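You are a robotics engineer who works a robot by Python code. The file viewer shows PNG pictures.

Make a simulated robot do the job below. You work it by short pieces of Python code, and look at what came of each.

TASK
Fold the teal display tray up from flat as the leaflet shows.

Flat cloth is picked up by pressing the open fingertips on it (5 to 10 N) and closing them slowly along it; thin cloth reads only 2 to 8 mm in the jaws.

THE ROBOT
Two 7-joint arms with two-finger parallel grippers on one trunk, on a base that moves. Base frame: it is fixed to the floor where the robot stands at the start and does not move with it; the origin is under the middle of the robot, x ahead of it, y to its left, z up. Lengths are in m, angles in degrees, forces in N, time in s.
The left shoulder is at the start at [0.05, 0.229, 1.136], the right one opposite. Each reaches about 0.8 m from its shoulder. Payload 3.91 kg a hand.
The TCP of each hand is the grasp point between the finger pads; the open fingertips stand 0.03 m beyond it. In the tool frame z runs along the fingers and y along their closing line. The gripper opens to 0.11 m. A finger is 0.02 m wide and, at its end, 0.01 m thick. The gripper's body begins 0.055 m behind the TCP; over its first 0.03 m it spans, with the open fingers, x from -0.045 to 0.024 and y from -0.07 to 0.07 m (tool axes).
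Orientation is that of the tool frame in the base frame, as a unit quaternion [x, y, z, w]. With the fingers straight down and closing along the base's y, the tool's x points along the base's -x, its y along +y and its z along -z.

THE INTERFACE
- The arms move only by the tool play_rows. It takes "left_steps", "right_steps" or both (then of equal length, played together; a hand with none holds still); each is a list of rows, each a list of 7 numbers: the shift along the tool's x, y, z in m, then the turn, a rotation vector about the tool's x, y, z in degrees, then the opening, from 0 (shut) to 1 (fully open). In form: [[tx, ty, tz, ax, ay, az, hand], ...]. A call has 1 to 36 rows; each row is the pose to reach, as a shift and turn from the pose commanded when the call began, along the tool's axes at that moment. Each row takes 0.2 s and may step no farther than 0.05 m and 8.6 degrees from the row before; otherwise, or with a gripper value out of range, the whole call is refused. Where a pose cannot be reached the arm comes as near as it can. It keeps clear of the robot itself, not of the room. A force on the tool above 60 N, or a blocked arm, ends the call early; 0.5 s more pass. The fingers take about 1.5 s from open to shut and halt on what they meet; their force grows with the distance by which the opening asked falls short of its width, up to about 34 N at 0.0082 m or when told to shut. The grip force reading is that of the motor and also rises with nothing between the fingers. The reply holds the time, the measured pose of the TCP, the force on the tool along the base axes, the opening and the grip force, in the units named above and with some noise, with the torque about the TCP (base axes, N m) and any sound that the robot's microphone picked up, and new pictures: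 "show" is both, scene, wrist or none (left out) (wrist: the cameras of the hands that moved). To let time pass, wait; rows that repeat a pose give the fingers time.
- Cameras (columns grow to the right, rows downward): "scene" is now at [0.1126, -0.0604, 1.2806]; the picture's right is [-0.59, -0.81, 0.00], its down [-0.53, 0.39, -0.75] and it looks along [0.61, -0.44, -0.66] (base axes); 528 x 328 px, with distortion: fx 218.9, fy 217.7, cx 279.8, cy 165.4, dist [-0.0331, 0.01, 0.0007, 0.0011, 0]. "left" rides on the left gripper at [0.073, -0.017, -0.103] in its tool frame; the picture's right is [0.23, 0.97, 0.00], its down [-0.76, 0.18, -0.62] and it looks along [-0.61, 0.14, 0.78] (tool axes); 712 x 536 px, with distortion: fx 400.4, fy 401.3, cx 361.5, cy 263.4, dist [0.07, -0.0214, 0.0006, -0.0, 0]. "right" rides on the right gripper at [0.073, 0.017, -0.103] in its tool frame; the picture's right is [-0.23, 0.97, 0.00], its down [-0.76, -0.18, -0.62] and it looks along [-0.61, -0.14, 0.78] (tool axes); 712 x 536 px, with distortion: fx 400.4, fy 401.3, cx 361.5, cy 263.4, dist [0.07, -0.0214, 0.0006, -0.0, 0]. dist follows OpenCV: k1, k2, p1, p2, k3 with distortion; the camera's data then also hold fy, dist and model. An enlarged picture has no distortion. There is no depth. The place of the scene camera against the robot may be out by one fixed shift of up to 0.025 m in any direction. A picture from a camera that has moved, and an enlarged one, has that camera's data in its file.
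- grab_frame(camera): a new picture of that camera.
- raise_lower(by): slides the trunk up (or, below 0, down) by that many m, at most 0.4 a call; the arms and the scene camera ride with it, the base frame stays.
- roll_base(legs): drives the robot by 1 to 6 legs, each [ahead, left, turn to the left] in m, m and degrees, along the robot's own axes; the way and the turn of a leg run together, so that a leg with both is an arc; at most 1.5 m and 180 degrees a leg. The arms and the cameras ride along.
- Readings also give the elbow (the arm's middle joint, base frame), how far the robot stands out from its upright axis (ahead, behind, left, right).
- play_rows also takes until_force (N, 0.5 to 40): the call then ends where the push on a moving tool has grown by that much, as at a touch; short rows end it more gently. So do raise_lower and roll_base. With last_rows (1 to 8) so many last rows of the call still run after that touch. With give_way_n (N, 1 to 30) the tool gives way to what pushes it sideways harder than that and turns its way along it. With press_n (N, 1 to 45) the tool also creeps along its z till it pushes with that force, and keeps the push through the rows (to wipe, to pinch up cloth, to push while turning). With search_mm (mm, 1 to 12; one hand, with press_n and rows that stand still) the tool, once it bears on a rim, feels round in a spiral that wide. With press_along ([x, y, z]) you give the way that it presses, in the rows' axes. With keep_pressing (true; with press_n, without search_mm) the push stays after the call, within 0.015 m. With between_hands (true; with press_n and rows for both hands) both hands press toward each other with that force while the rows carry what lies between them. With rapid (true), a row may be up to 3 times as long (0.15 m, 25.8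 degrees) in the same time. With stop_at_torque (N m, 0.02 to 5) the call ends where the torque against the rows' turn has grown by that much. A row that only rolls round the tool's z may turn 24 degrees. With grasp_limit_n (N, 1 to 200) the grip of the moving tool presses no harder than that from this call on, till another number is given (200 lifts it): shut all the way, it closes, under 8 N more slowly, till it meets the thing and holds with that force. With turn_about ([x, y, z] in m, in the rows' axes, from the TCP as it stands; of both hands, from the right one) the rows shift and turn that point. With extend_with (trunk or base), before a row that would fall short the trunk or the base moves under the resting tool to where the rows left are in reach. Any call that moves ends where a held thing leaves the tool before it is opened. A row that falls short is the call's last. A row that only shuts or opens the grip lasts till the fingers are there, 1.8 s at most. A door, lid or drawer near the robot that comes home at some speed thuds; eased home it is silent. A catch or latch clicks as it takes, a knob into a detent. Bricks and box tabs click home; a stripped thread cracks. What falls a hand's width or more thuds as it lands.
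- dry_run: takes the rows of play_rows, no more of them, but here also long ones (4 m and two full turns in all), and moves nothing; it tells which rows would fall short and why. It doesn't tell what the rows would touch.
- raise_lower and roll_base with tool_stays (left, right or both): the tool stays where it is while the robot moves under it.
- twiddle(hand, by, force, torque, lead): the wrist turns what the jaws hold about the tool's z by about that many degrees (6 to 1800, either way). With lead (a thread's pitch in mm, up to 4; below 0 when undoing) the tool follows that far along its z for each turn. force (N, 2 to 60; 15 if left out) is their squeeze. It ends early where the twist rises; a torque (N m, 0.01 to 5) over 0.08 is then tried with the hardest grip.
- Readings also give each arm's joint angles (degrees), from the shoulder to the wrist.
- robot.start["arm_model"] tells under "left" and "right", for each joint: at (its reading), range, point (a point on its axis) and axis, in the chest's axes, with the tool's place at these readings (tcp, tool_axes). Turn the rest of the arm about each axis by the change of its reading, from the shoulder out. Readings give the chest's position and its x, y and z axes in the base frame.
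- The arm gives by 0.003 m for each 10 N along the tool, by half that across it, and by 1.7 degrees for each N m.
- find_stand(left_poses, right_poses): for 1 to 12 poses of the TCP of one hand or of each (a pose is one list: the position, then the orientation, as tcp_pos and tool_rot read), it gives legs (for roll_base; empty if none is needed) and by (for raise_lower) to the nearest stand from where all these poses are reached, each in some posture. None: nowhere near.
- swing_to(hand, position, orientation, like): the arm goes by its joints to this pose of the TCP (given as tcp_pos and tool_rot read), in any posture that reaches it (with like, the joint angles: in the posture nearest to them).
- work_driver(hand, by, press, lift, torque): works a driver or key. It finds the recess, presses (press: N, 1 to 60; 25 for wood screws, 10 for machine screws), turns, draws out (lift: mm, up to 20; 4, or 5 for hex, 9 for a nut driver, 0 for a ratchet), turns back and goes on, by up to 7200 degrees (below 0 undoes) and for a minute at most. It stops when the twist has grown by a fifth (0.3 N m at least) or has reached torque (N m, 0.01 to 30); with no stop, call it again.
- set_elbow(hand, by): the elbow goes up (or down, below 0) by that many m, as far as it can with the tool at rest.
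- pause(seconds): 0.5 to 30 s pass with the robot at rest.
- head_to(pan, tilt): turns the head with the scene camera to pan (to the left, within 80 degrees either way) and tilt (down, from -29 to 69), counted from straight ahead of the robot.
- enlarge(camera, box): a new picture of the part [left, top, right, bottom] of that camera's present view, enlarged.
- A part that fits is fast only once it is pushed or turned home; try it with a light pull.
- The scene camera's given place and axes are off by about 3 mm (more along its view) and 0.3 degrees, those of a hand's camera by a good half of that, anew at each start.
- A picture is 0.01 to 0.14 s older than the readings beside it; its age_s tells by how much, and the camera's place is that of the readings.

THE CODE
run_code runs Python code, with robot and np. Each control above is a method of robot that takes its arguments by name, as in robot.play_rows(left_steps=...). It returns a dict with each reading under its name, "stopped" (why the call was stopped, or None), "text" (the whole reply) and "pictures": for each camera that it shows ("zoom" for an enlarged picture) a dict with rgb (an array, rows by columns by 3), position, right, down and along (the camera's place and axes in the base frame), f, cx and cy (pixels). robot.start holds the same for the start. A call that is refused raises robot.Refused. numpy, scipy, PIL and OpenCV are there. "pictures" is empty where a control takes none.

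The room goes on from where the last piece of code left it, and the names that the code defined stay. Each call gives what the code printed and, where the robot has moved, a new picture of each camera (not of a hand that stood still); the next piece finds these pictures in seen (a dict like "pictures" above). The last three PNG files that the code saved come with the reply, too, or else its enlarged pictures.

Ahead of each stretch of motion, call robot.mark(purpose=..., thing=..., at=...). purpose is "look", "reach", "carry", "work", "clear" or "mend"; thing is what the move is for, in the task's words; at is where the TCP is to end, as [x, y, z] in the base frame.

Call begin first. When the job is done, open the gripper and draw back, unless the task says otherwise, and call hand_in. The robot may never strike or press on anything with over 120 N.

Request:
begin()

```text
The code runs in /workdir/runs/start0.
time_s: 0.0
left_tcp_pos: [0.3464, -0.0651, 1.1109]
left_tool_rot: [0.0, 1.0, 0.0, -0.001]
left_contact_force: [-0.3, -0.4, 0.2]
left_wrist_torque: [-0.02, 0.02, -0.01]
left_opening: 0.11
left_grasp_force: 0.1
left_joint angles: [104.8, 2.9, -75.1, 93.2, -73.9, 104.3, -85.7]
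left_elbow: [0.3489, 0.2274, 1.2198]
right_tcp_pos: [0.2835, -0.304, 1.1063]
right_tool_rot: [0.0, 1.0, 0.0, 0.0]
right_contact_force: [0.4, -0.7, -0.2]
right_wrist_torque: [-0.02, 0.02, -0.03]
right_opening: 0.1098
right_grasp_force: 0.1
right_joint angles: [-3.8, 110.2, 31.8, 130.2, -56.7, 96.4, -131.4]
right_elbow: [0.0763, -0.5182, 1.2521]
trunk travel left (down, up): [-0.356, 0.147]
robot x, y, heading: [0.0006, 0.0029, 0.0]
stands out: [0.411, 0.295, 0.295, 0.588]
chest position: [-0.0004, -0.0006, 1.1365]
chest axes: [[1.0, 0.0, 0.0], [0.0, 1.0, 0.0], [0.0, 0.0, 1.0]]
head pan, tilt: [-35.9, 41.3]
at 0 s; pictures: scene, right, left
```

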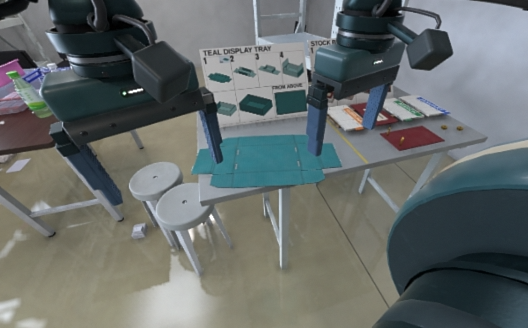

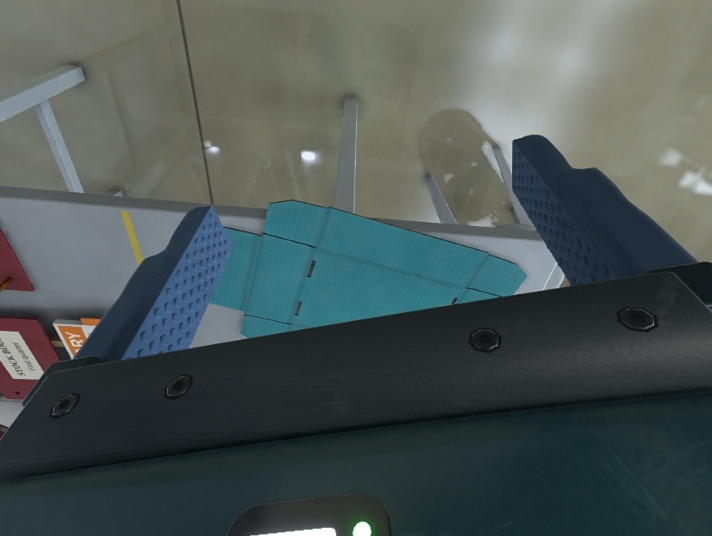

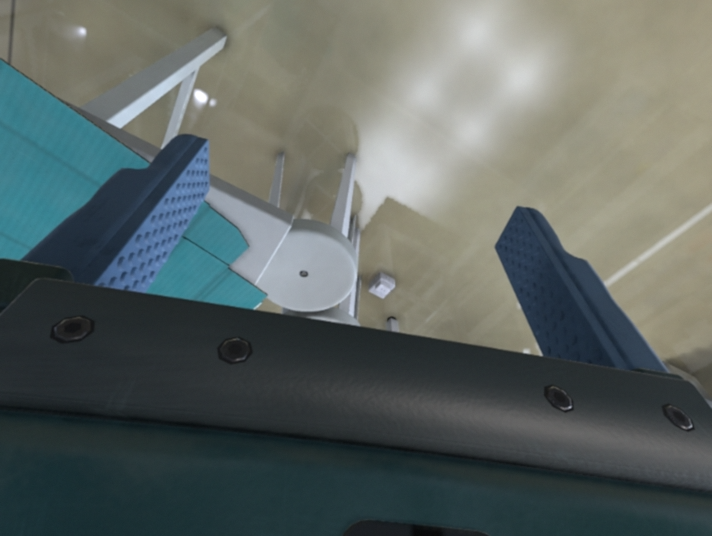

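```python
from PIL import Image
import json
print(robot.start.keys())
def save(p,name):
    Image.fromarray(p['rgb']).save(name)
r=robot.enlarge(camera='scene',box=[195,38,315,128]); save(r['pictures']['zoom'],'a.png')
print({k:v for k,v in r['pictures']['zoom'].items() if k!='rgb'}, r['pictures']['zoom']['rgb'].shape)
r=robot.enlarge(camera='scene',box=[180,110,360,210]); save(r['pictures']['zoom'],'b.png')
print(robot.start['arm_model'])
```

```text
dict_keys(['stopped', 'text', 'time_s', 'left_tcp_pos', 'left_tool_rot', 'left_contact_force', 'left_wrist_torque', 'left_opening', 'left_grasp_force', 'left_joint angles', 'left_elbow', 'right_tcp_pos', 'right_tool_rot', 'right_contact_force', 'right_wrist_torque', 'right_opening', 'right_grasp_force', 'right_joint angles', 'right_elbow', 'trunk travel left (down, up)', 'robot x, y, heading', 'stands out', 'chest position', 'chest axes', 'head pan, tilt', 'pictures', 'arm_model'])
{'position': array([ 0.1126, -0.0604,  1.2806]), 'right': array([-0.5865, -0.8099,  0.    ]), 'down': array([-0.5341,  0.3868, -0.7518]), 'along': array([ 0.6089, -0.4409, -0.6594]), 'f': 775.9, 'cx': 353.9, 'cy': 461.7, 'age_s': 0.035} (328, 528, 3)
{'left': {'at': [104.77, 2.88, -75.06, 93.21, -73.9, 104.3, -85.69], 'range': [[-66.0, 170.0], [-23.0, 147.0], [-147.0, 147.0], [2.0, 144.0], [-164.0, 164.0], [-115.0, 115.0], [-172.0, 172.0]], 'point': [[0.05, 0.1646, 0.0], [0.05, 0.229, 0.0], [0.1398, 0.2337, 0.0237], [0.349, 0.2253, 0.0842], [0.3613, 0.1325, 0.1133], [0.3464, -0.0647, 0.1636], [0.3465, -0.0647, 0.1086]], 'axis': [[0.0, -1.0, 0.0], [-0.255, 0.0, 0.9669], [-0.9657, -0.0503, -0.2546], [0.2589, -0.2574, -0.931], [0.0727, 0.9663, -0.247], [0.9972, -0.075, 0.0001], [-0.0001, 0.0, 1.0]], 'slides': [False, False, False, False, False, False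, False], 'tcp': [0.3465, -0.0647, -0.0264], 'tool_axes': [[-1.0, -0.0001, -0.0001], [-0.0001, 1.0, 0.0], [0.0001, 0.0, -1.0]]}, 'right': {'at': [-3.77, 110.24, 31.8, 130.18, -56.69, 96.4, -131.38], 'range': [[-66.0, 170.0], [-23.0, 147.0], [-147.0, 147.0], [2.0, 144.0], [-164.0, 164.0], [-115.0, 115.0], [-172.0, 172.0]], 'point': [[0.05, -0.1646, 0.0], [0.05, -0.229, 0.0], [0.0521, -0.3163, 0.0321], [0.0747, -0.5162, 0.1157], [0.1495, -0.4567, 0.1374], [0.2838, -0.3048, 0.1602], [0.2838, -0.3048, 0.1052]], 'axis': [[0.0, -1.0, 0.0], [-0.9978, 0.0, 0.0658], [0.0227, -0.9383, 0.3452], [-0.4734, 0.294, 0.8303], [0.6581, 0.7446, 0.1116], [-0.7493, 0.6622, -0.0002], [0.0003, 0.0, -1.0]], 'slides': [False, False, False, False, False, False, False], 'tcp': [0.2839, -0.3048, -0.0298], 'tool_axes': [[-1.0, 0.0016, -0.0003], [0.0016, 1.0, 0.0], [0.0003, 0.0, -1.0]]}}
at 0 s; pictures: a.png, b.png
```

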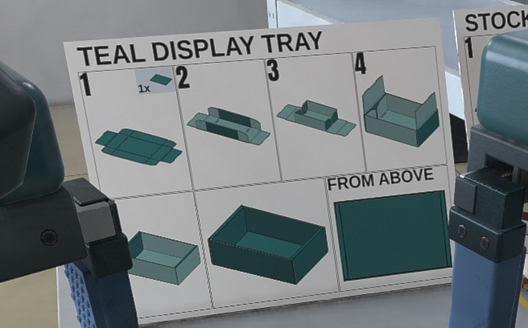

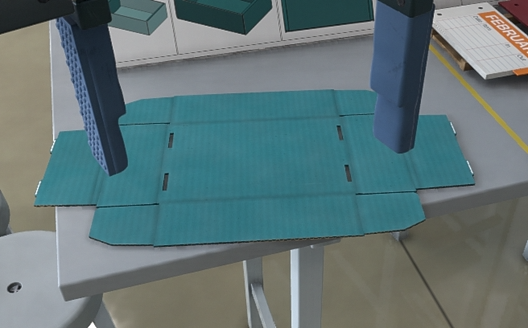

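```python
def zoom(cam,box,name=None,scale=1):
    r=robot.enlarge(camera=cam,box=box); p=r['pictures']['zoom']
    if name:
        im=Image.fromarray(p['rgb'])
        if scale!=1: im=im.resize((im.width*scale,im.height*scale),Image.LANCZOS)
        im.save(name)
    return p
zoom('scene',[200,55,260,93],'a.png',2)
zoom('scene',[250,50,310,88],'b.png',2)
zoom('scene',[210,82,310,126],'c.png',2)
```

```text
at 0 s; pictures: a.png, b.png, c.png
```

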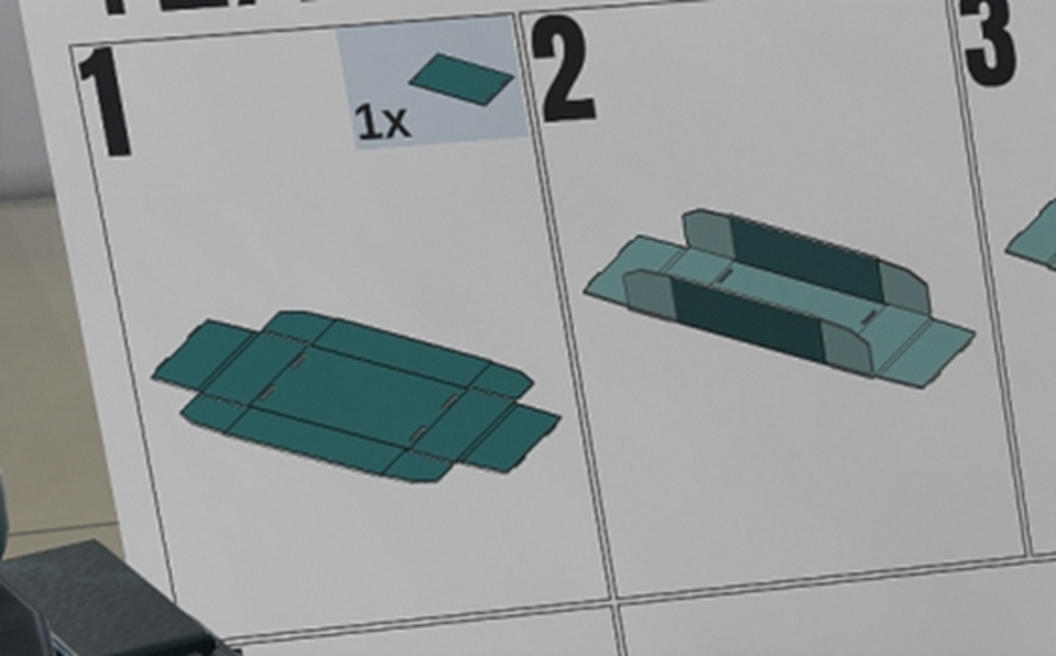

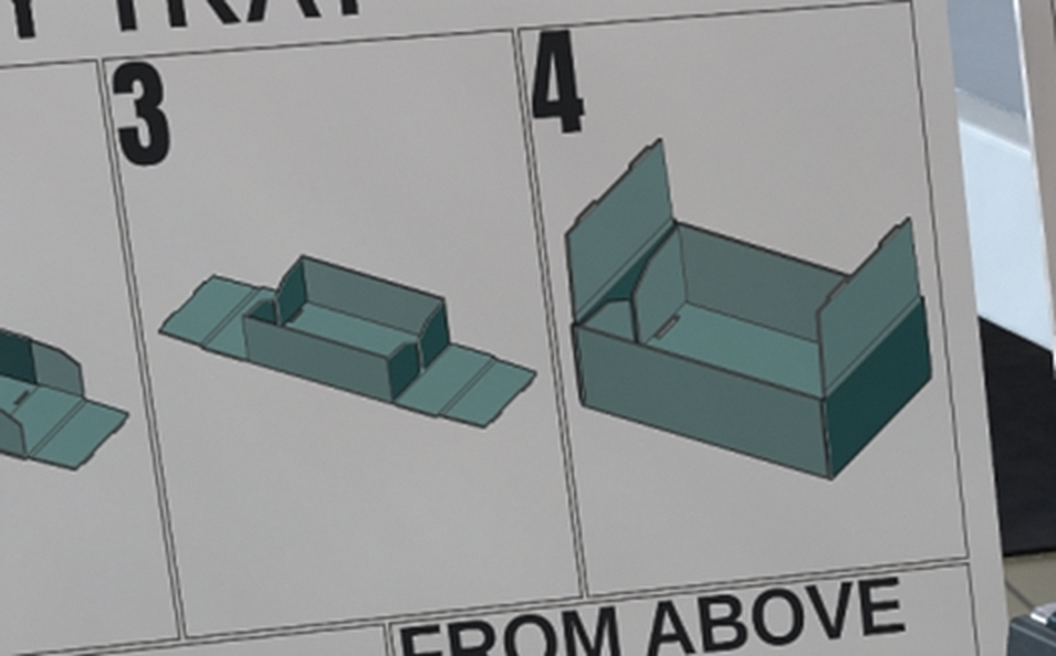

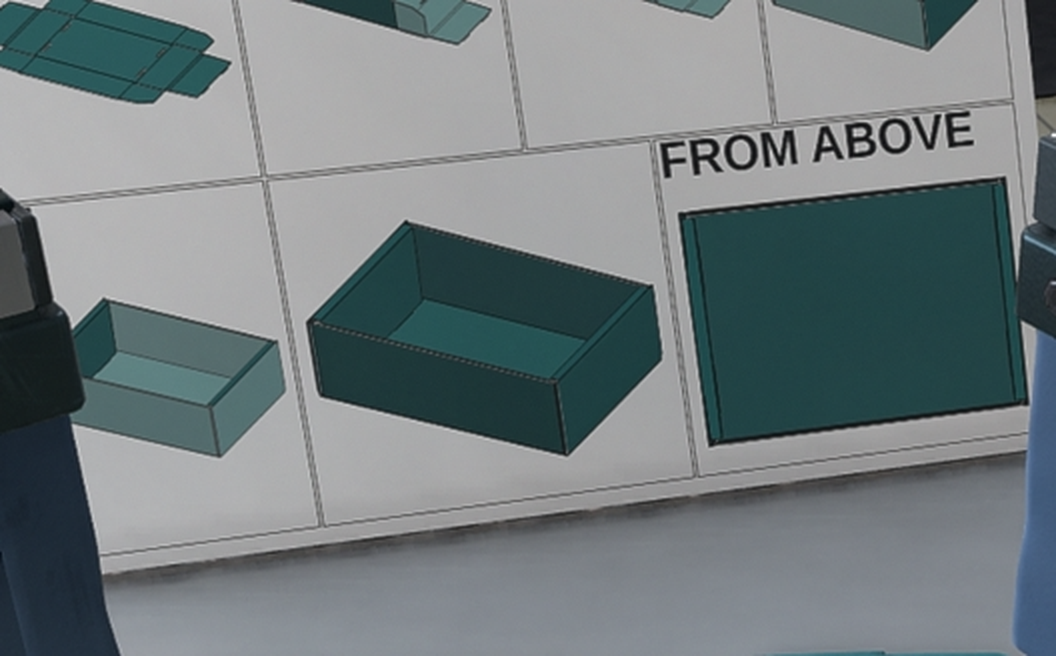

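```python
Z={}
Z['s1']=zoom('scene',[185,128,275,192],'a.png',2)
Z['s2']=zoom('scene',[260,128,350,192],'b.png',2)
Z['r1']=zoom('right',[200,180,380,345],'c.png',2)
for k,p in Z.items(): print(k,{a:b for a,b in p.items() if a!='rgb'},p['rgb'].shape)
for k,p in robot.start['pictures'].items(): print(k,{a:b for a,b in p.items() if a!='rgb'},p['rgb'].shape)
```

```text
s1 {'position': array([ 0.1126, -0.0604,  1.2806]), 'right': array([-0.5865, -0.8099,  0.    ]), 'down': array([-0.5341,  0.3868, -0.7518]), 'along': array([ 0.6089, -0.4409, -0.6594]), 'f': 1109.4, 'cx': 518.3, 'cy': 192.0, 'age_s': 0.035} (328, 528, 3)
s2 {'position': array([ 0.1126, -0.0604,  1.2806]), 'right': array([-0.5865, -0.8099,  0.    ]), 'down': array([-0.5341,  0.3868, -0.7518]), 'along': array([ 0.6089, -0.4409, -0.6594]), 'f': 1114.0, 'cx': 135.1, 'cy': 191.9, 'age_s': 0.035} (328, 528, 3)
r1 {'position': array([ 0.2116, -0.2866,  1.2094]), 'right': array([0.2287, 0.9735, 0.0014]), 'down': array([ 0.7607, -0.1796,  0.6238]), 'along': array([ 0.6074, -0.1416, -0.7817]), 'f': 1314.1, 'cx': 587.7, 'cy': 272.3, 'age_s': 0.025} (539, 712, 3)
scene {'position': array([ 0.1126, -0.0604,  1.2806]), 'right': array([-0.5865, -0.8099,  0.    ]), 'down': array([-0.5341,  0.3868, -0.7518]), 'along': array([ 0.6089, -0.4409, -0.6594]), 'f': 218.9, 'cx': 279.8, 'cy': 165.4, 'fy': 217.7, 'dist': array([-0.0331,  0.01  ,  0.0007,  0.0011,  0.    ]), 'model': 'radial', 'age_s': 0.035} (328, 528, 3)
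right {'position': array([ 0.2116, -0.2866,  1.2094]), 'right': array([0.2287, 0.9735, 0.0014]), 'down': array([ 0.7607, -0.1796,  0.6238]), 'along': array([ 0.6074, -0.1416, -0.7817]), 'f': 400.4, 'cx': 361.5, 'cy': 263.4, 'fy': 401.3, 'dist': array([ 0.07  , -0.0214,  0.0006, -0.    ,  0.    ]), 'model': 'radial', 'age_s': 0.025} (536, 712, 3)
left {'position': array([ 0.2741, -0.0806,  1.2132]), 'right': array([-2.264e-01,  9.740e-01,  4.000e-04]), 'down': array([0.7621, 0.1769, 0.6228]), 'along': array([ 0.6066,  0.1413, -0.7824]), 'f': 400.4, 'cx': 361.5, 'cy': 263.4, 'fy': 401.3, 'dist': array([ 0.07  , -0.0214,  0.0006, -0.    ,  0.    ]), 'model': 'radial', 'age_s': 0.026} (536, 712, 3)
at 0 s; pictures: a.png, b.png, c.png
```

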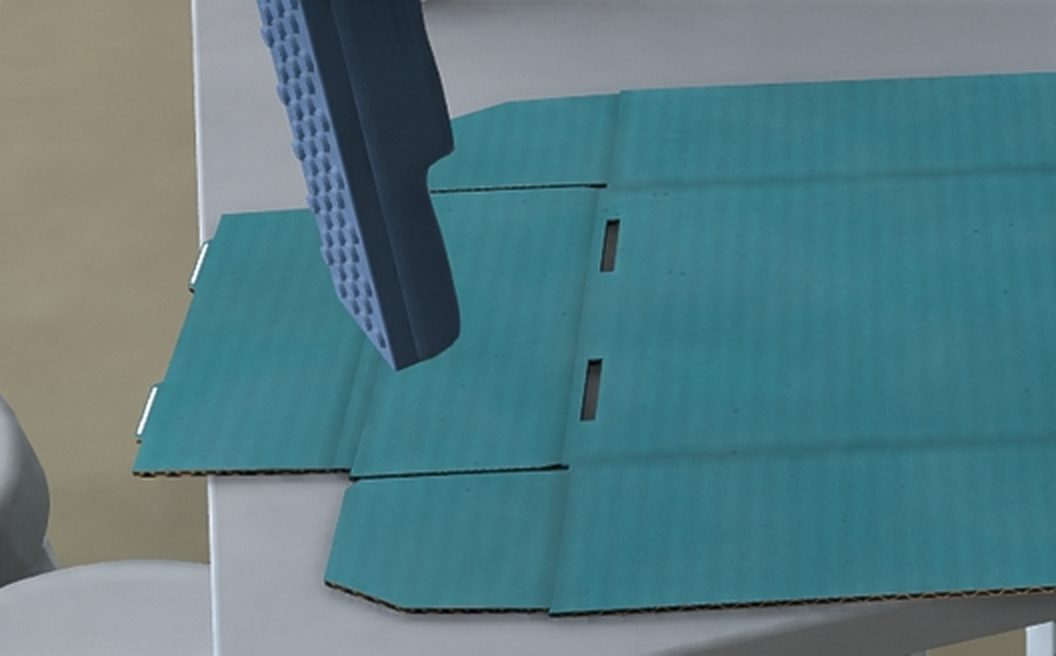

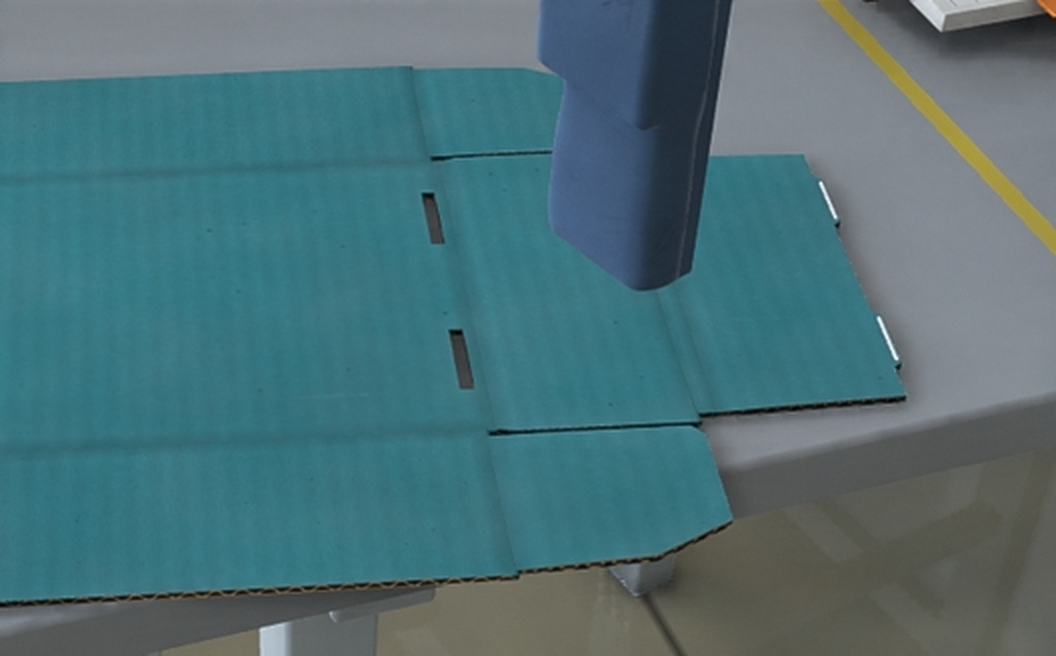

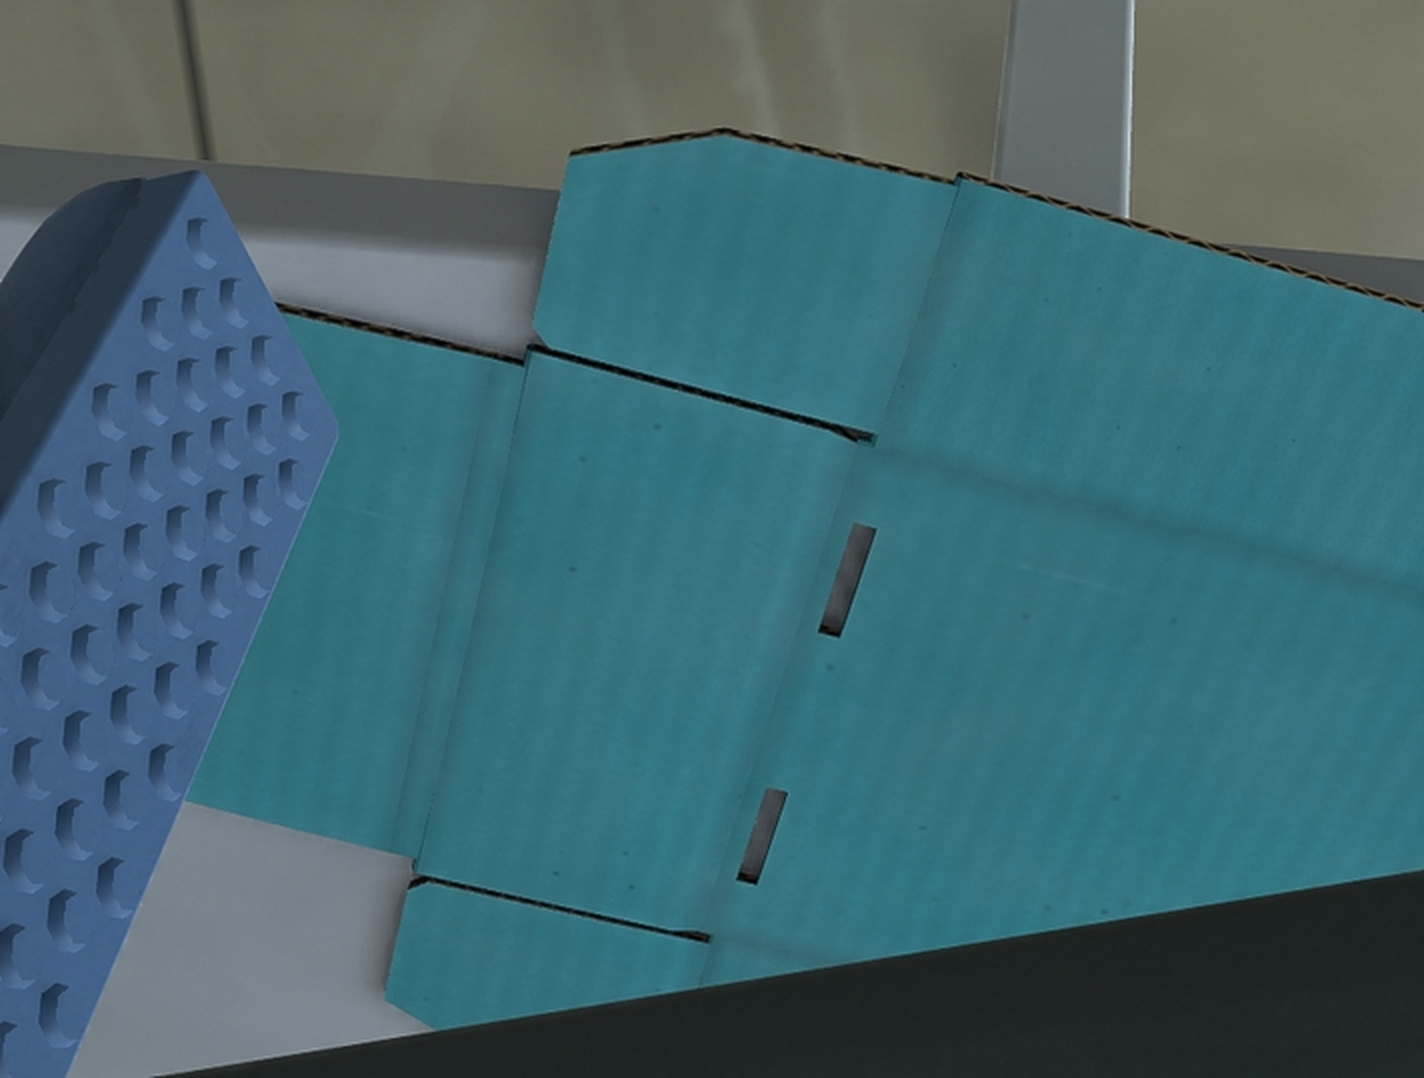

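```python
Z['r2']=zoom('right',[420,210,570,323],'a.png',2)
Z['l1']=zoom('left',[160,170,330,320],'b.png',2)
Z['l2']=zoom('left',[0,40,180,270],'c.png',2)
for k,p in Z.items(): print(k,p['rgb'].shape)
```

```text
s1 (328, 528, 3)
s2 (328, 528, 3)
r1 (539, 712, 3)
r2 (539, 712, 3)
l1 (539, 712, 3)
l2 (539, 712, 3)
at 0 s; pictures: a.png, b.png, c.png
```

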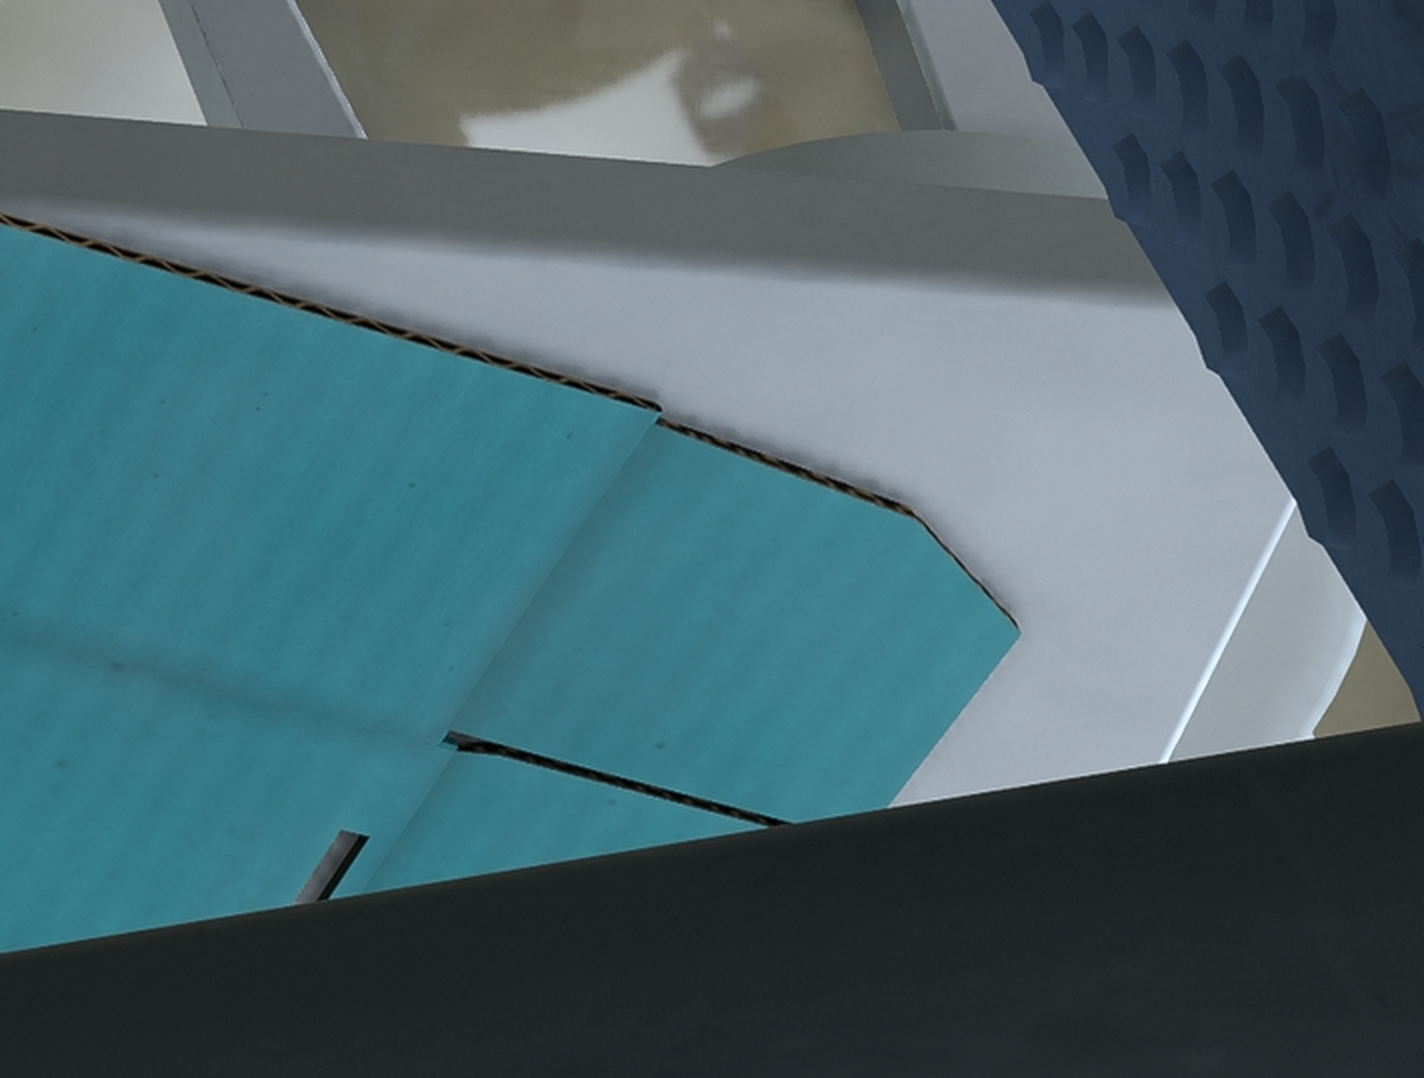

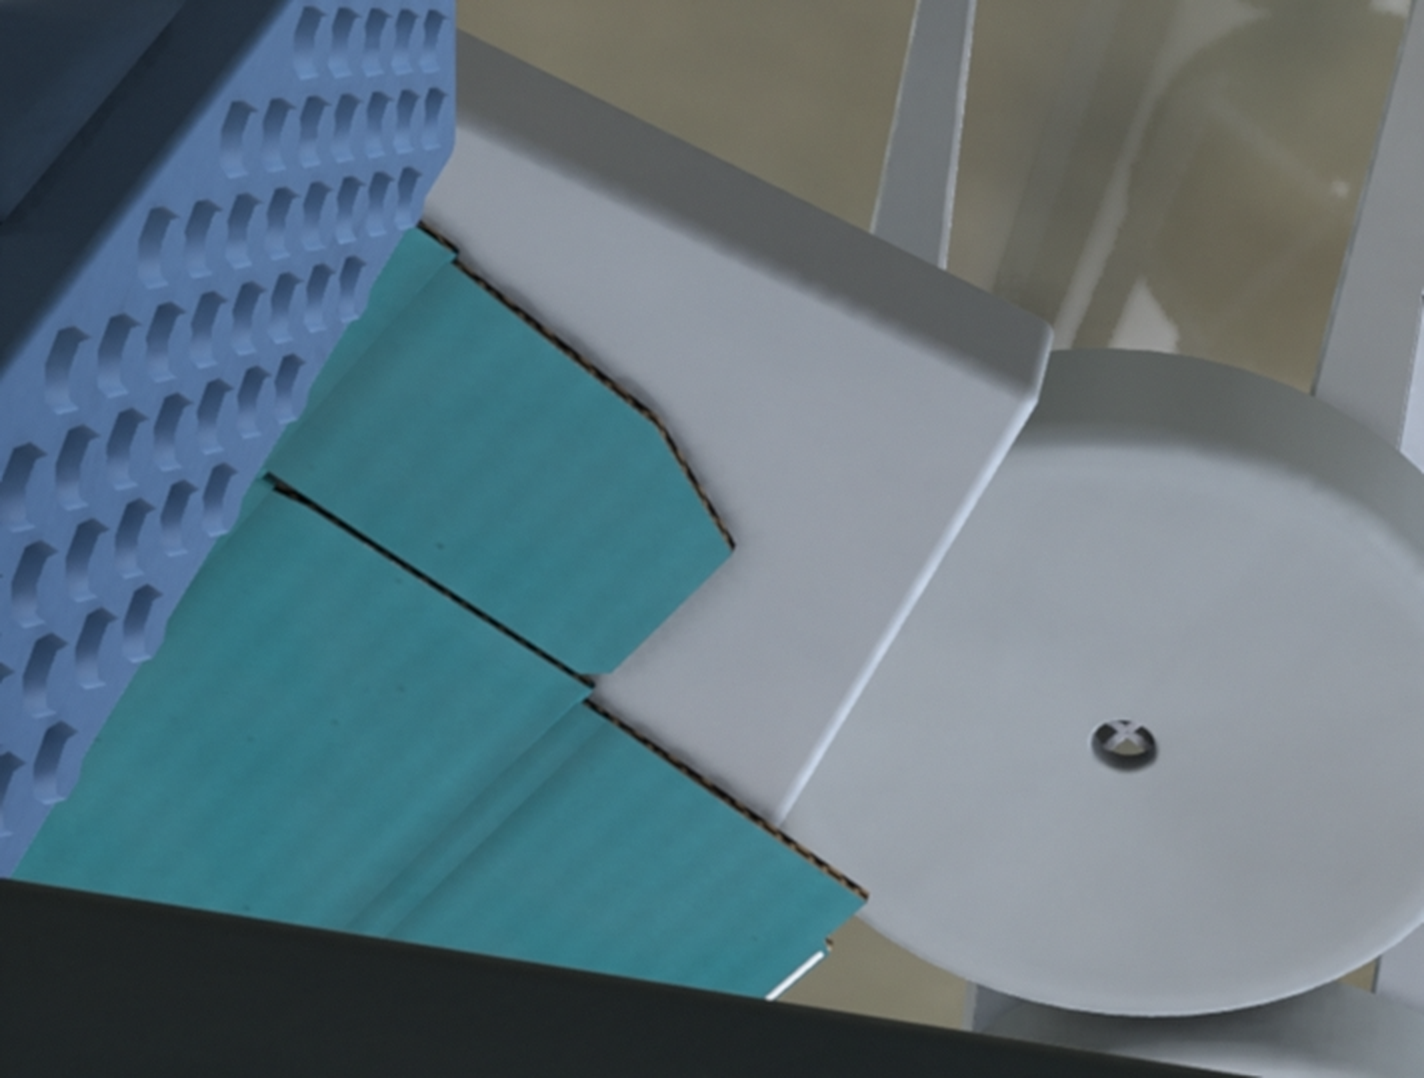

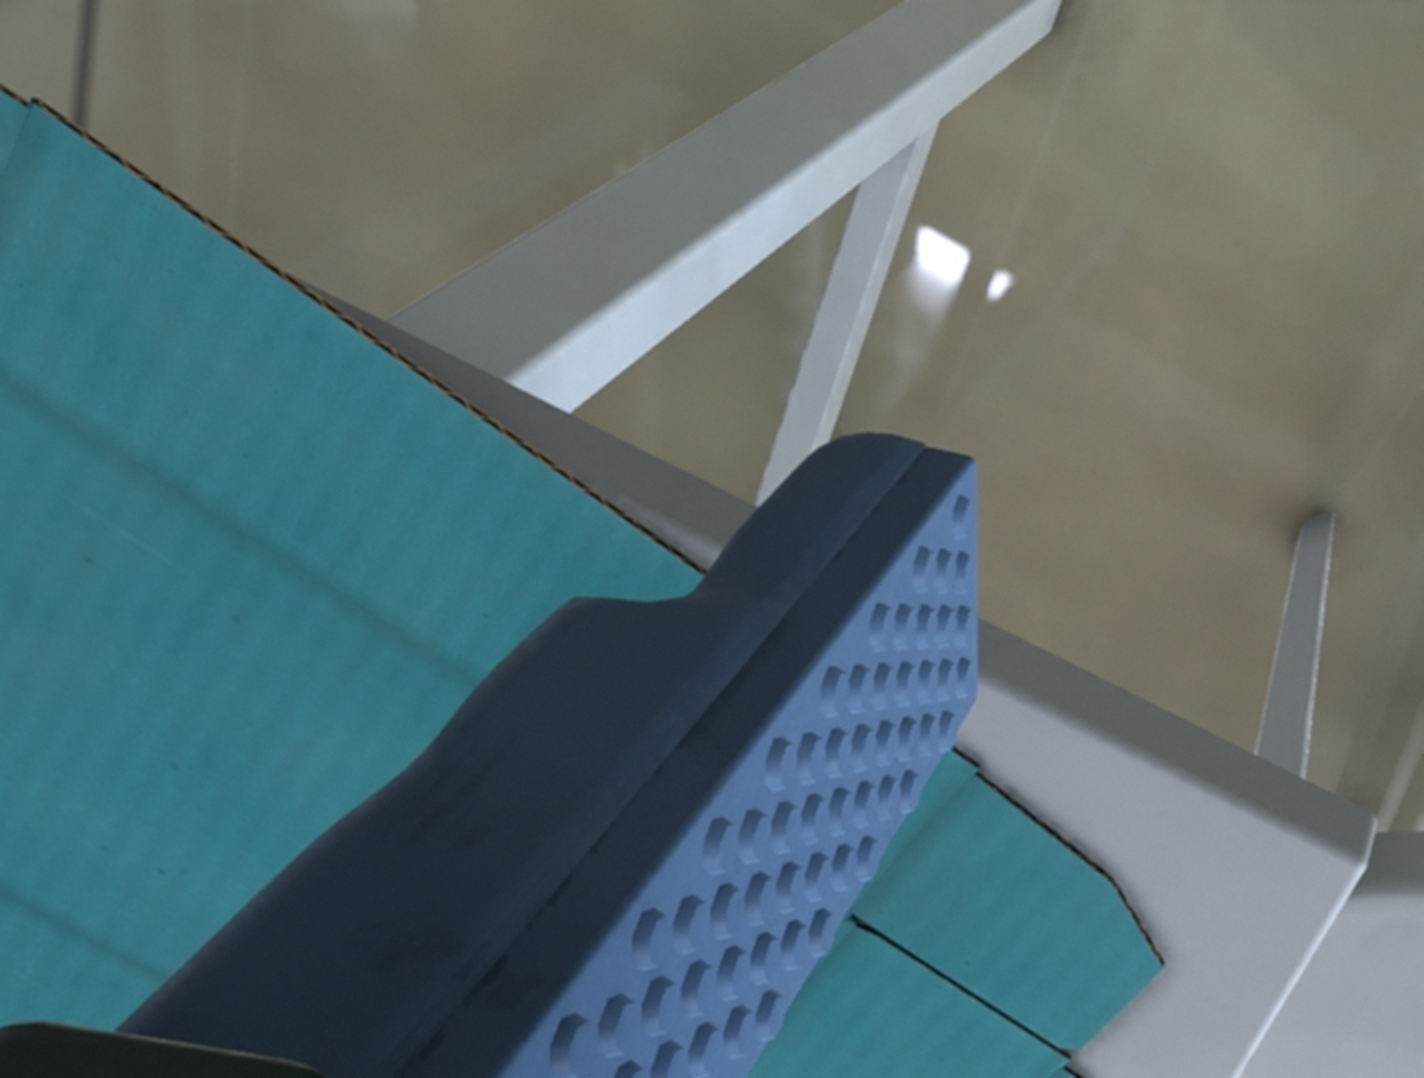

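```python
import cv2
np.set_printoptions(precision=4,suppress=True,linewidth=150)
def ray(p,u,v,s=1):
    u=(u+.5)/s-.5; v=(v+.5)/s-.5
    if 'dist' in p:
        K=np.array([[p['f'],0,p['cx']],[0,p.get('fy',p['f']),p['cy']],[0,0,1]])
        x,y=cv2.undistortPoints(np.array([[[u,v]]],float),K,np.array(p['dist']))[0,0]
    else: x=(u-p['cx'])/p['f']; y=(v-p['cy'])/p['f']
    d=np.array(p['along'])+x*np.array(p['right'])+y*np.array(p['down'])
    return np.array(p['position']),d/np.linalg.norm(d)
def tri(rs):
    A=np.zeros((3,3));b=np.zeros(3)
    for o,d in rs:
        M=np.eye(3)-np.outer(d,d);A+=M;b+=M@o
    X=np.linalg.solve(A,b)
    return X,[round(float(np.linalg.norm(np.cross(X-o,d))),4) for o,d in rs]
def onz(r,z):
    o,d=r; return o+d*(z-o[2])/d[2]
pts={
'nearwall L':{'s1':(551,612),'r2':(661,412),'l1':(457,256)},
'nearear L tip':{'s1':(326,579),'r2':(1020,632),'l1':(733,551)},
'nearear L ch':{'s1':(402,607),'r2':(917,519),'l1':(657,425)},
'nearwall R':{'s2':(519,574),'r1':(960,180),'l2':(35,104)},
'inner L':{'s1':(134,470),'l1':(866,901)},
'nearear R tip':{'s2':(732,519),'r1':(570,156)},
'slot R near':{'s2':(473,387),'r1':(853,523)},
'slot R far':{'s2':(433,193),'r1':(737,880)},
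}
for k,v in pts.items():
    rs={c:ray(Z[c],*uv,2) for c,uv in v.items()}
    print(k,*tri(list(rs.values())))
    h=[r for c,r in rs.items() if c[0]!='s']
    if len(h)>1: print('   hands',*tri(h))
```

```text
nearwall L [ 0.5456 -0.2002  0.8088] [0.0043, 0.0019, 0.0038]
   hands [ 0.5506 -0.1991  0.7995] [0.0003, 0.0003]
nearear L tip [ 0.5955 -0.1534  0.8089] [0.0042, 0.0019, 0.0036]
   hands [ 0.6011 -0.1516  0.7998] [0.0005, 0.0005]
nearear L ch [ 0.5722 -0.1671  0.8086] [0.0042, 0.002, 0.0034]
   hands [ 0.5769 -0.1658  0.7999] [0.0004, 0.0004]
nearwall R [ 0.4338 -0.3773  0.8111] [0.0053, 0.0008, 0.0047]
   hands [ 0.4376 -0.3786  0.8018] [0.0006, 0.0006]
inner L [ 0.6297 -0.1185  0.8507] [0.0022, 0.0022]
nearear R tip [ 0.4027 -0.4333  0.8314] [0.0, 0.0]
slot R near [ 0.4911 -0.4124  0.828 ] [0.0015, 0.0015]
slot R far [ 0.5739 -0.4636  0.8299] [0.0017, 0.0017]
at 0 s; pictures: none, as the robot has not moved
```

```python
from scipy.optimize import least_squares
from scipy.spatial.transform import Rotation as Rot
def res(x):
    out=[]
    for k,v in pts.items():
        P=[]
        for c,uv in v.items():
            o,d=ray(Z[c],*uv,2)
            if c[0]=='s': o=o+x[:3]
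            P.append(onz((o,d),x[3])[:2])
        P=np.array(P); out+=list((P-P.mean(0)).ravel())
    return np.array(out)
s=least_squares(res,[0,0,0,0.8]); print(s.x,np.abs(s.fun).max())
soff=s.x[:3]; zt=s.x[3]
def sp(c,u,v,z=None):
    o,d=ray(Z[c],u,v,2)
    if c[0]=='s': o=o+soff
    return onz((o,d),zt if z is None else z)
O={'nwL':('s1',551,612),'nwR':('s2',519,574),'fwL':('s1',622,91),'fwR':('s2',412,66),
'ncL':('s1',568,465),'fcL':('s1',606,185),'ncR':('s2',489,433),'fcR':('s2',431,158),
'inLn':('s1',134,470),'inLf':('s1',221,214),'inRn':('s2',906,396),'inRf':('s2',804,155),
'outLn':('s1',351,477),'outRn':('s2',699,422),'earLn':('s1',326,579),'earLn2':('s1',346,490),'earLnch':('s1',402,607),'earRn':('s2',732,519),
'sl1':('s1',582,420),'sl2':('s1',596,420),'sl3':('s1',602,360),'sl4':('s1',601,271),'sl5':('s1',619,220),
'sr1':('s2',473,387),'sr2':('s2',459,388),'sr3':('s2',462,330),'sr4':('s2',444,243),'sr5':('s2',421,193),
'tabL1':('s1',137,437),'tabL2':('s1',152,385),'tabL3':('s1',189,287),'tabR':('s2',901,362),
'tabcorner':('l1',1035,398),'tabedge1':('l1',778,822),'tabedge2':('s1',197,50),'tabfront1':('r1',20,207),'tabfront2':('r2',1150,303),
'r_out_n':('r1',527,350),'r_out_f':('r1',416,872),'r_top_n':('r1',490,360),'r_top_f':('r1',395,852)}
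W={k:sp(*v) for k,v in O.items()}
C=np.mean([W[k] for k in ['nwL','nwR','fwL','fwR']],0)
u=(W['nwL']-W['nwR']+W['fwL']-W['fwR']);u/=np.linalg.norm(u); v=np.array([u[1],-u[0],0])
print(C,u,v,np.degrees(np.arctan2(v[1],v[0])))
for k,p in W.items(): print(k,p,np.array([(p-C)@v,(p-C)@u]))
```

```text
[ 0.0026  0.0042 -0.0108  0.8003] 0.0007980264832793682
[ 0.608  -0.3605  0.8003] [0.5249 0.8512 0.    ] [ 0.8512 -0.5249  0.    ] -31.662746337011054
nwL [ 0.5503 -0.1988  0.8003] [-0.1339  0.1073]
nwR [ 0.4384 -0.3795  0.8003] [-0.1343 -0.1052]
fwL [ 0.7769 -0.3417  0.8003] [0.1339 0.1046]
fwR [ 0.6663 -0.5218  0.8003] [ 0.1343 -0.1067]
ncL [ 0.603  -0.2309  0.8003] [-0.0722  0.1076]
fcL [ 0.7267 -0.3087  0.8003] [0.0739 0.1064]
ncR [ 0.4901 -0.4117  0.8003] [-0.0734 -0.1055]
fcR [ 0.6152 -0.4897  0.8003] [ 0.074  -0.1063]
inLn [ 0.6792 -0.1219  0.8003] [-0.0646  0.2404]
inLf [ 0.7907 -0.191   0.8003] [0.0665 0.2402]
inRn [ 0.4258 -0.5302  0.8003] [-0.066  -0.2401]
inRf [ 0.5374 -0.6003  0.8003] [ 0.0658 -0.2411]
outLn [ 0.6371 -0.1747  0.8003] [-0.0727  0.1734]
outRn [ 0.4554 -0.4683  0.8003] [-0.0732 -0.1719]
earLn [ 0.6007 -0.1516  0.8003] [-0.1159  0.1739]
earLn2 [ 0.6326 -0.1712  0.8003] [-0.0784  0.1741]
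earLnch [ 0.5773 -0.165   0.8003] [-0.1288  0.1503]
earRn [ 0.4184 -0.4459  0.8003] [-0.1165 -0.1723]
sl1 [ 0.6191 -0.244   0.8003] [-0.0517  0.105 ]
sl2 [ 0.6165 -0.2475  0.8003] [-0.052   0.1006]
sl3 [ 0.6414 -0.2626  0.8003] [-0.0229  0.1008]
sl4 [ 0.6833 -0.2841  0.8003] [0.0241 0.1045]
sl5 [ 0.7055 -0.3027  0.8003] [0.0526 0.1004]
sr1 [ 0.5098 -0.4216  0.8003] [-0.0515 -0.1036]
sr2 [ 0.512  -0.4177  0.8003] [-0.0517 -0.0991]
sr3 [ 0.5337 -0.4369  0.8003] [-0.0231 -0.104 ]
sr4 [ 0.5735 -0.4617  0.8003] [ 0.0238 -0.1043]
sr5 [ 0.6007 -0.4735  0.8003] [ 0.0531 -0.1   ]
tabL1 [ 0.6935 -0.1277  0.8003] [-0.0494  0.243 ]
tabL2 [ 0.715  -0.14    0.8003] [-0.0246  0.2438]
tabL3 [ 0.7572 -0.1674  0.8003] [0.0256 0.2427]
tabR [ 0.4381 -0.5415  0.8003] [-0.0496 -0.2433]
tabcorner [ 0.556  -0.1033  0.8003] [-0.1793  0.1916]
tabedge1 [ 0.6629 -0.1394  0.8003] [-0.0693  0.217 ]
tabedge2 [ 0.8988 -0.2217  0.8003] [0.1747 0.2707]
tabfront1 [ 0.4055 -0.5458  0.8003] [-0.075 -0.264]
tabfront2 [ 0.5468 -0.1364  0.8003] [-0.1697  0.1586]
r_out_n [ 0.4558 -0.4686  0.8003] [-0.0728 -0.172 ]
r_out_f [ 0.5808 -0.5452  0.8003] [ 0.0739 -0.1715]
r_top_n [ 0.4563 -0.4763  0.8003] [-0.0683 -0.1782]
r_top_f [ 0.5739 -0.5472  0.8003] [ 0.069  -0.1768]
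at 0 s; pictures: none, as the robot has not moved
```

```python
def proj(p,X,off=None):
    X=np.atleast_2d(X)-np.array(p['position'])-(0 if off is None else off)
    c=np.stack([X@np.array(p['right']),X@np.array(p['down']),X@np.array(p['along'])],1)
    x=c[:,0]/c[:,2];y=c[:,1]/c[:,2]
    if 'dist' in p:
        k1,k2,p1,p2,k3=p['dist'];r2=x*x+y*y;g=1+k1*r2+k2*r2*r2
        x,y=x*g+2*p1*x*y+p2*(r2+2*x*x),y*g+p1*(r2+2*y*y)+2*p2*x*y
    return np.stack([p['cx']+p['f']*x,p['cy']+p.get('fy',p['f'])*y],1)
S=robot.start['pictures']['scene']
for n,uv,z in [('tableleg',(283,267),0),('stool leg',(200,273),0),('stool leg2',(231,248),0),('stool seat',(184,205),0.46),('leg2',(360,192),0),('leaflet bl',(209,128),.797),('leaflet br',(306,118),.797),('book',(345,131),.797),('yellow',(368,165),.797)]:
    o,d=ray(S,*uv); P=onz((o+soff,d),z); print(n,P,(P-C)@v,(P-C)@u)
def overlay_tool(p,pos,q,name,s=2):
    im=cv2.resize(p['rgb'],None,fx=s,fy=s,interpolation=cv2.INTER_CUBIC).copy()
    R=Rot.from_quat(q).as_matrix()
    def poly(P,col):
        uv=(proj(p,np.array(P)@R.T+pos,soff)+.5)*s-.5
        cv2.polylines(im,[np.round(uv).astype(np.int32)],True,col,1,cv2.LINE_AA)
    for z,col in [(-.055,(255,0,0)),(-.085,(255,255,0)),(-.13,(0,255,0))]:
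        poly([[-.045,-.07,z],[.024,-.07,z],[.024,.07,z],[-.045,.07,z]],col)
    for sg in (1,-1):
        poly([[-.01,sg*.055,.03],[.01,sg*.055,.03],[.01,sg*.065,.03],[-.01,sg*.065,.03]],(255,0,255))
        poly([[.01,sg*.055,.03],[.01,sg*.065,.03],[.01,sg*.065,-.055],[.01,sg*.055,-.055]],(255,0,255))
    Image.fromarray(im).save(name)
p=zoom('scene',[0,0,300,220]); overlay_tool(p,np.array(robot.start['left_tcp_pos']),robot.start['left_tool_rot'],'a.png')
p=zoom('scene',[250,0,500,165]); overlay_tool(p,np.array(robot.start['right_tcp_pos']),robot.start['right_tool_rot'],'b.png')
p=zoom('scene',[185,125,245,170],'c.png',2)
```

```text
tableleg [ 0.5539 -0.3962  0.    ] -0.027323569843265585 -0.058806020818421526
stool leg [0.8004 0.0068 0.    ] -0.029010876982487627 0.4136421782278297
stool leg2 [ 0.8355 -0.2058  0.    ] 0.112426582302996 0.2510860463057203
stool seat [ 0.8974 -0.069   0.46  ] 0.09332781342068157 0.3999597828575362
leg2 [ 0.6692 -1.2241  0.    ] 0.5053924736375026 -0.7029493715478404
leaflet bl [ 0.9117 -0.2743  0.797 ] 0.21325461906372326 0.23273604937998493
leaflet br [ 0.7405 -0.6502  0.797 ] 0.26492076433023887 -0.1770651888396039
book [ 0.569  -0.7075  0.797 ] 0.14897678500769146 -0.3158757883305738
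yellow [ 0.3831 -0.609   0.797 ] -0.06101021762474247 -0.32957683812535354
at 0 s; pictures: a.png, b.png, c.png
```

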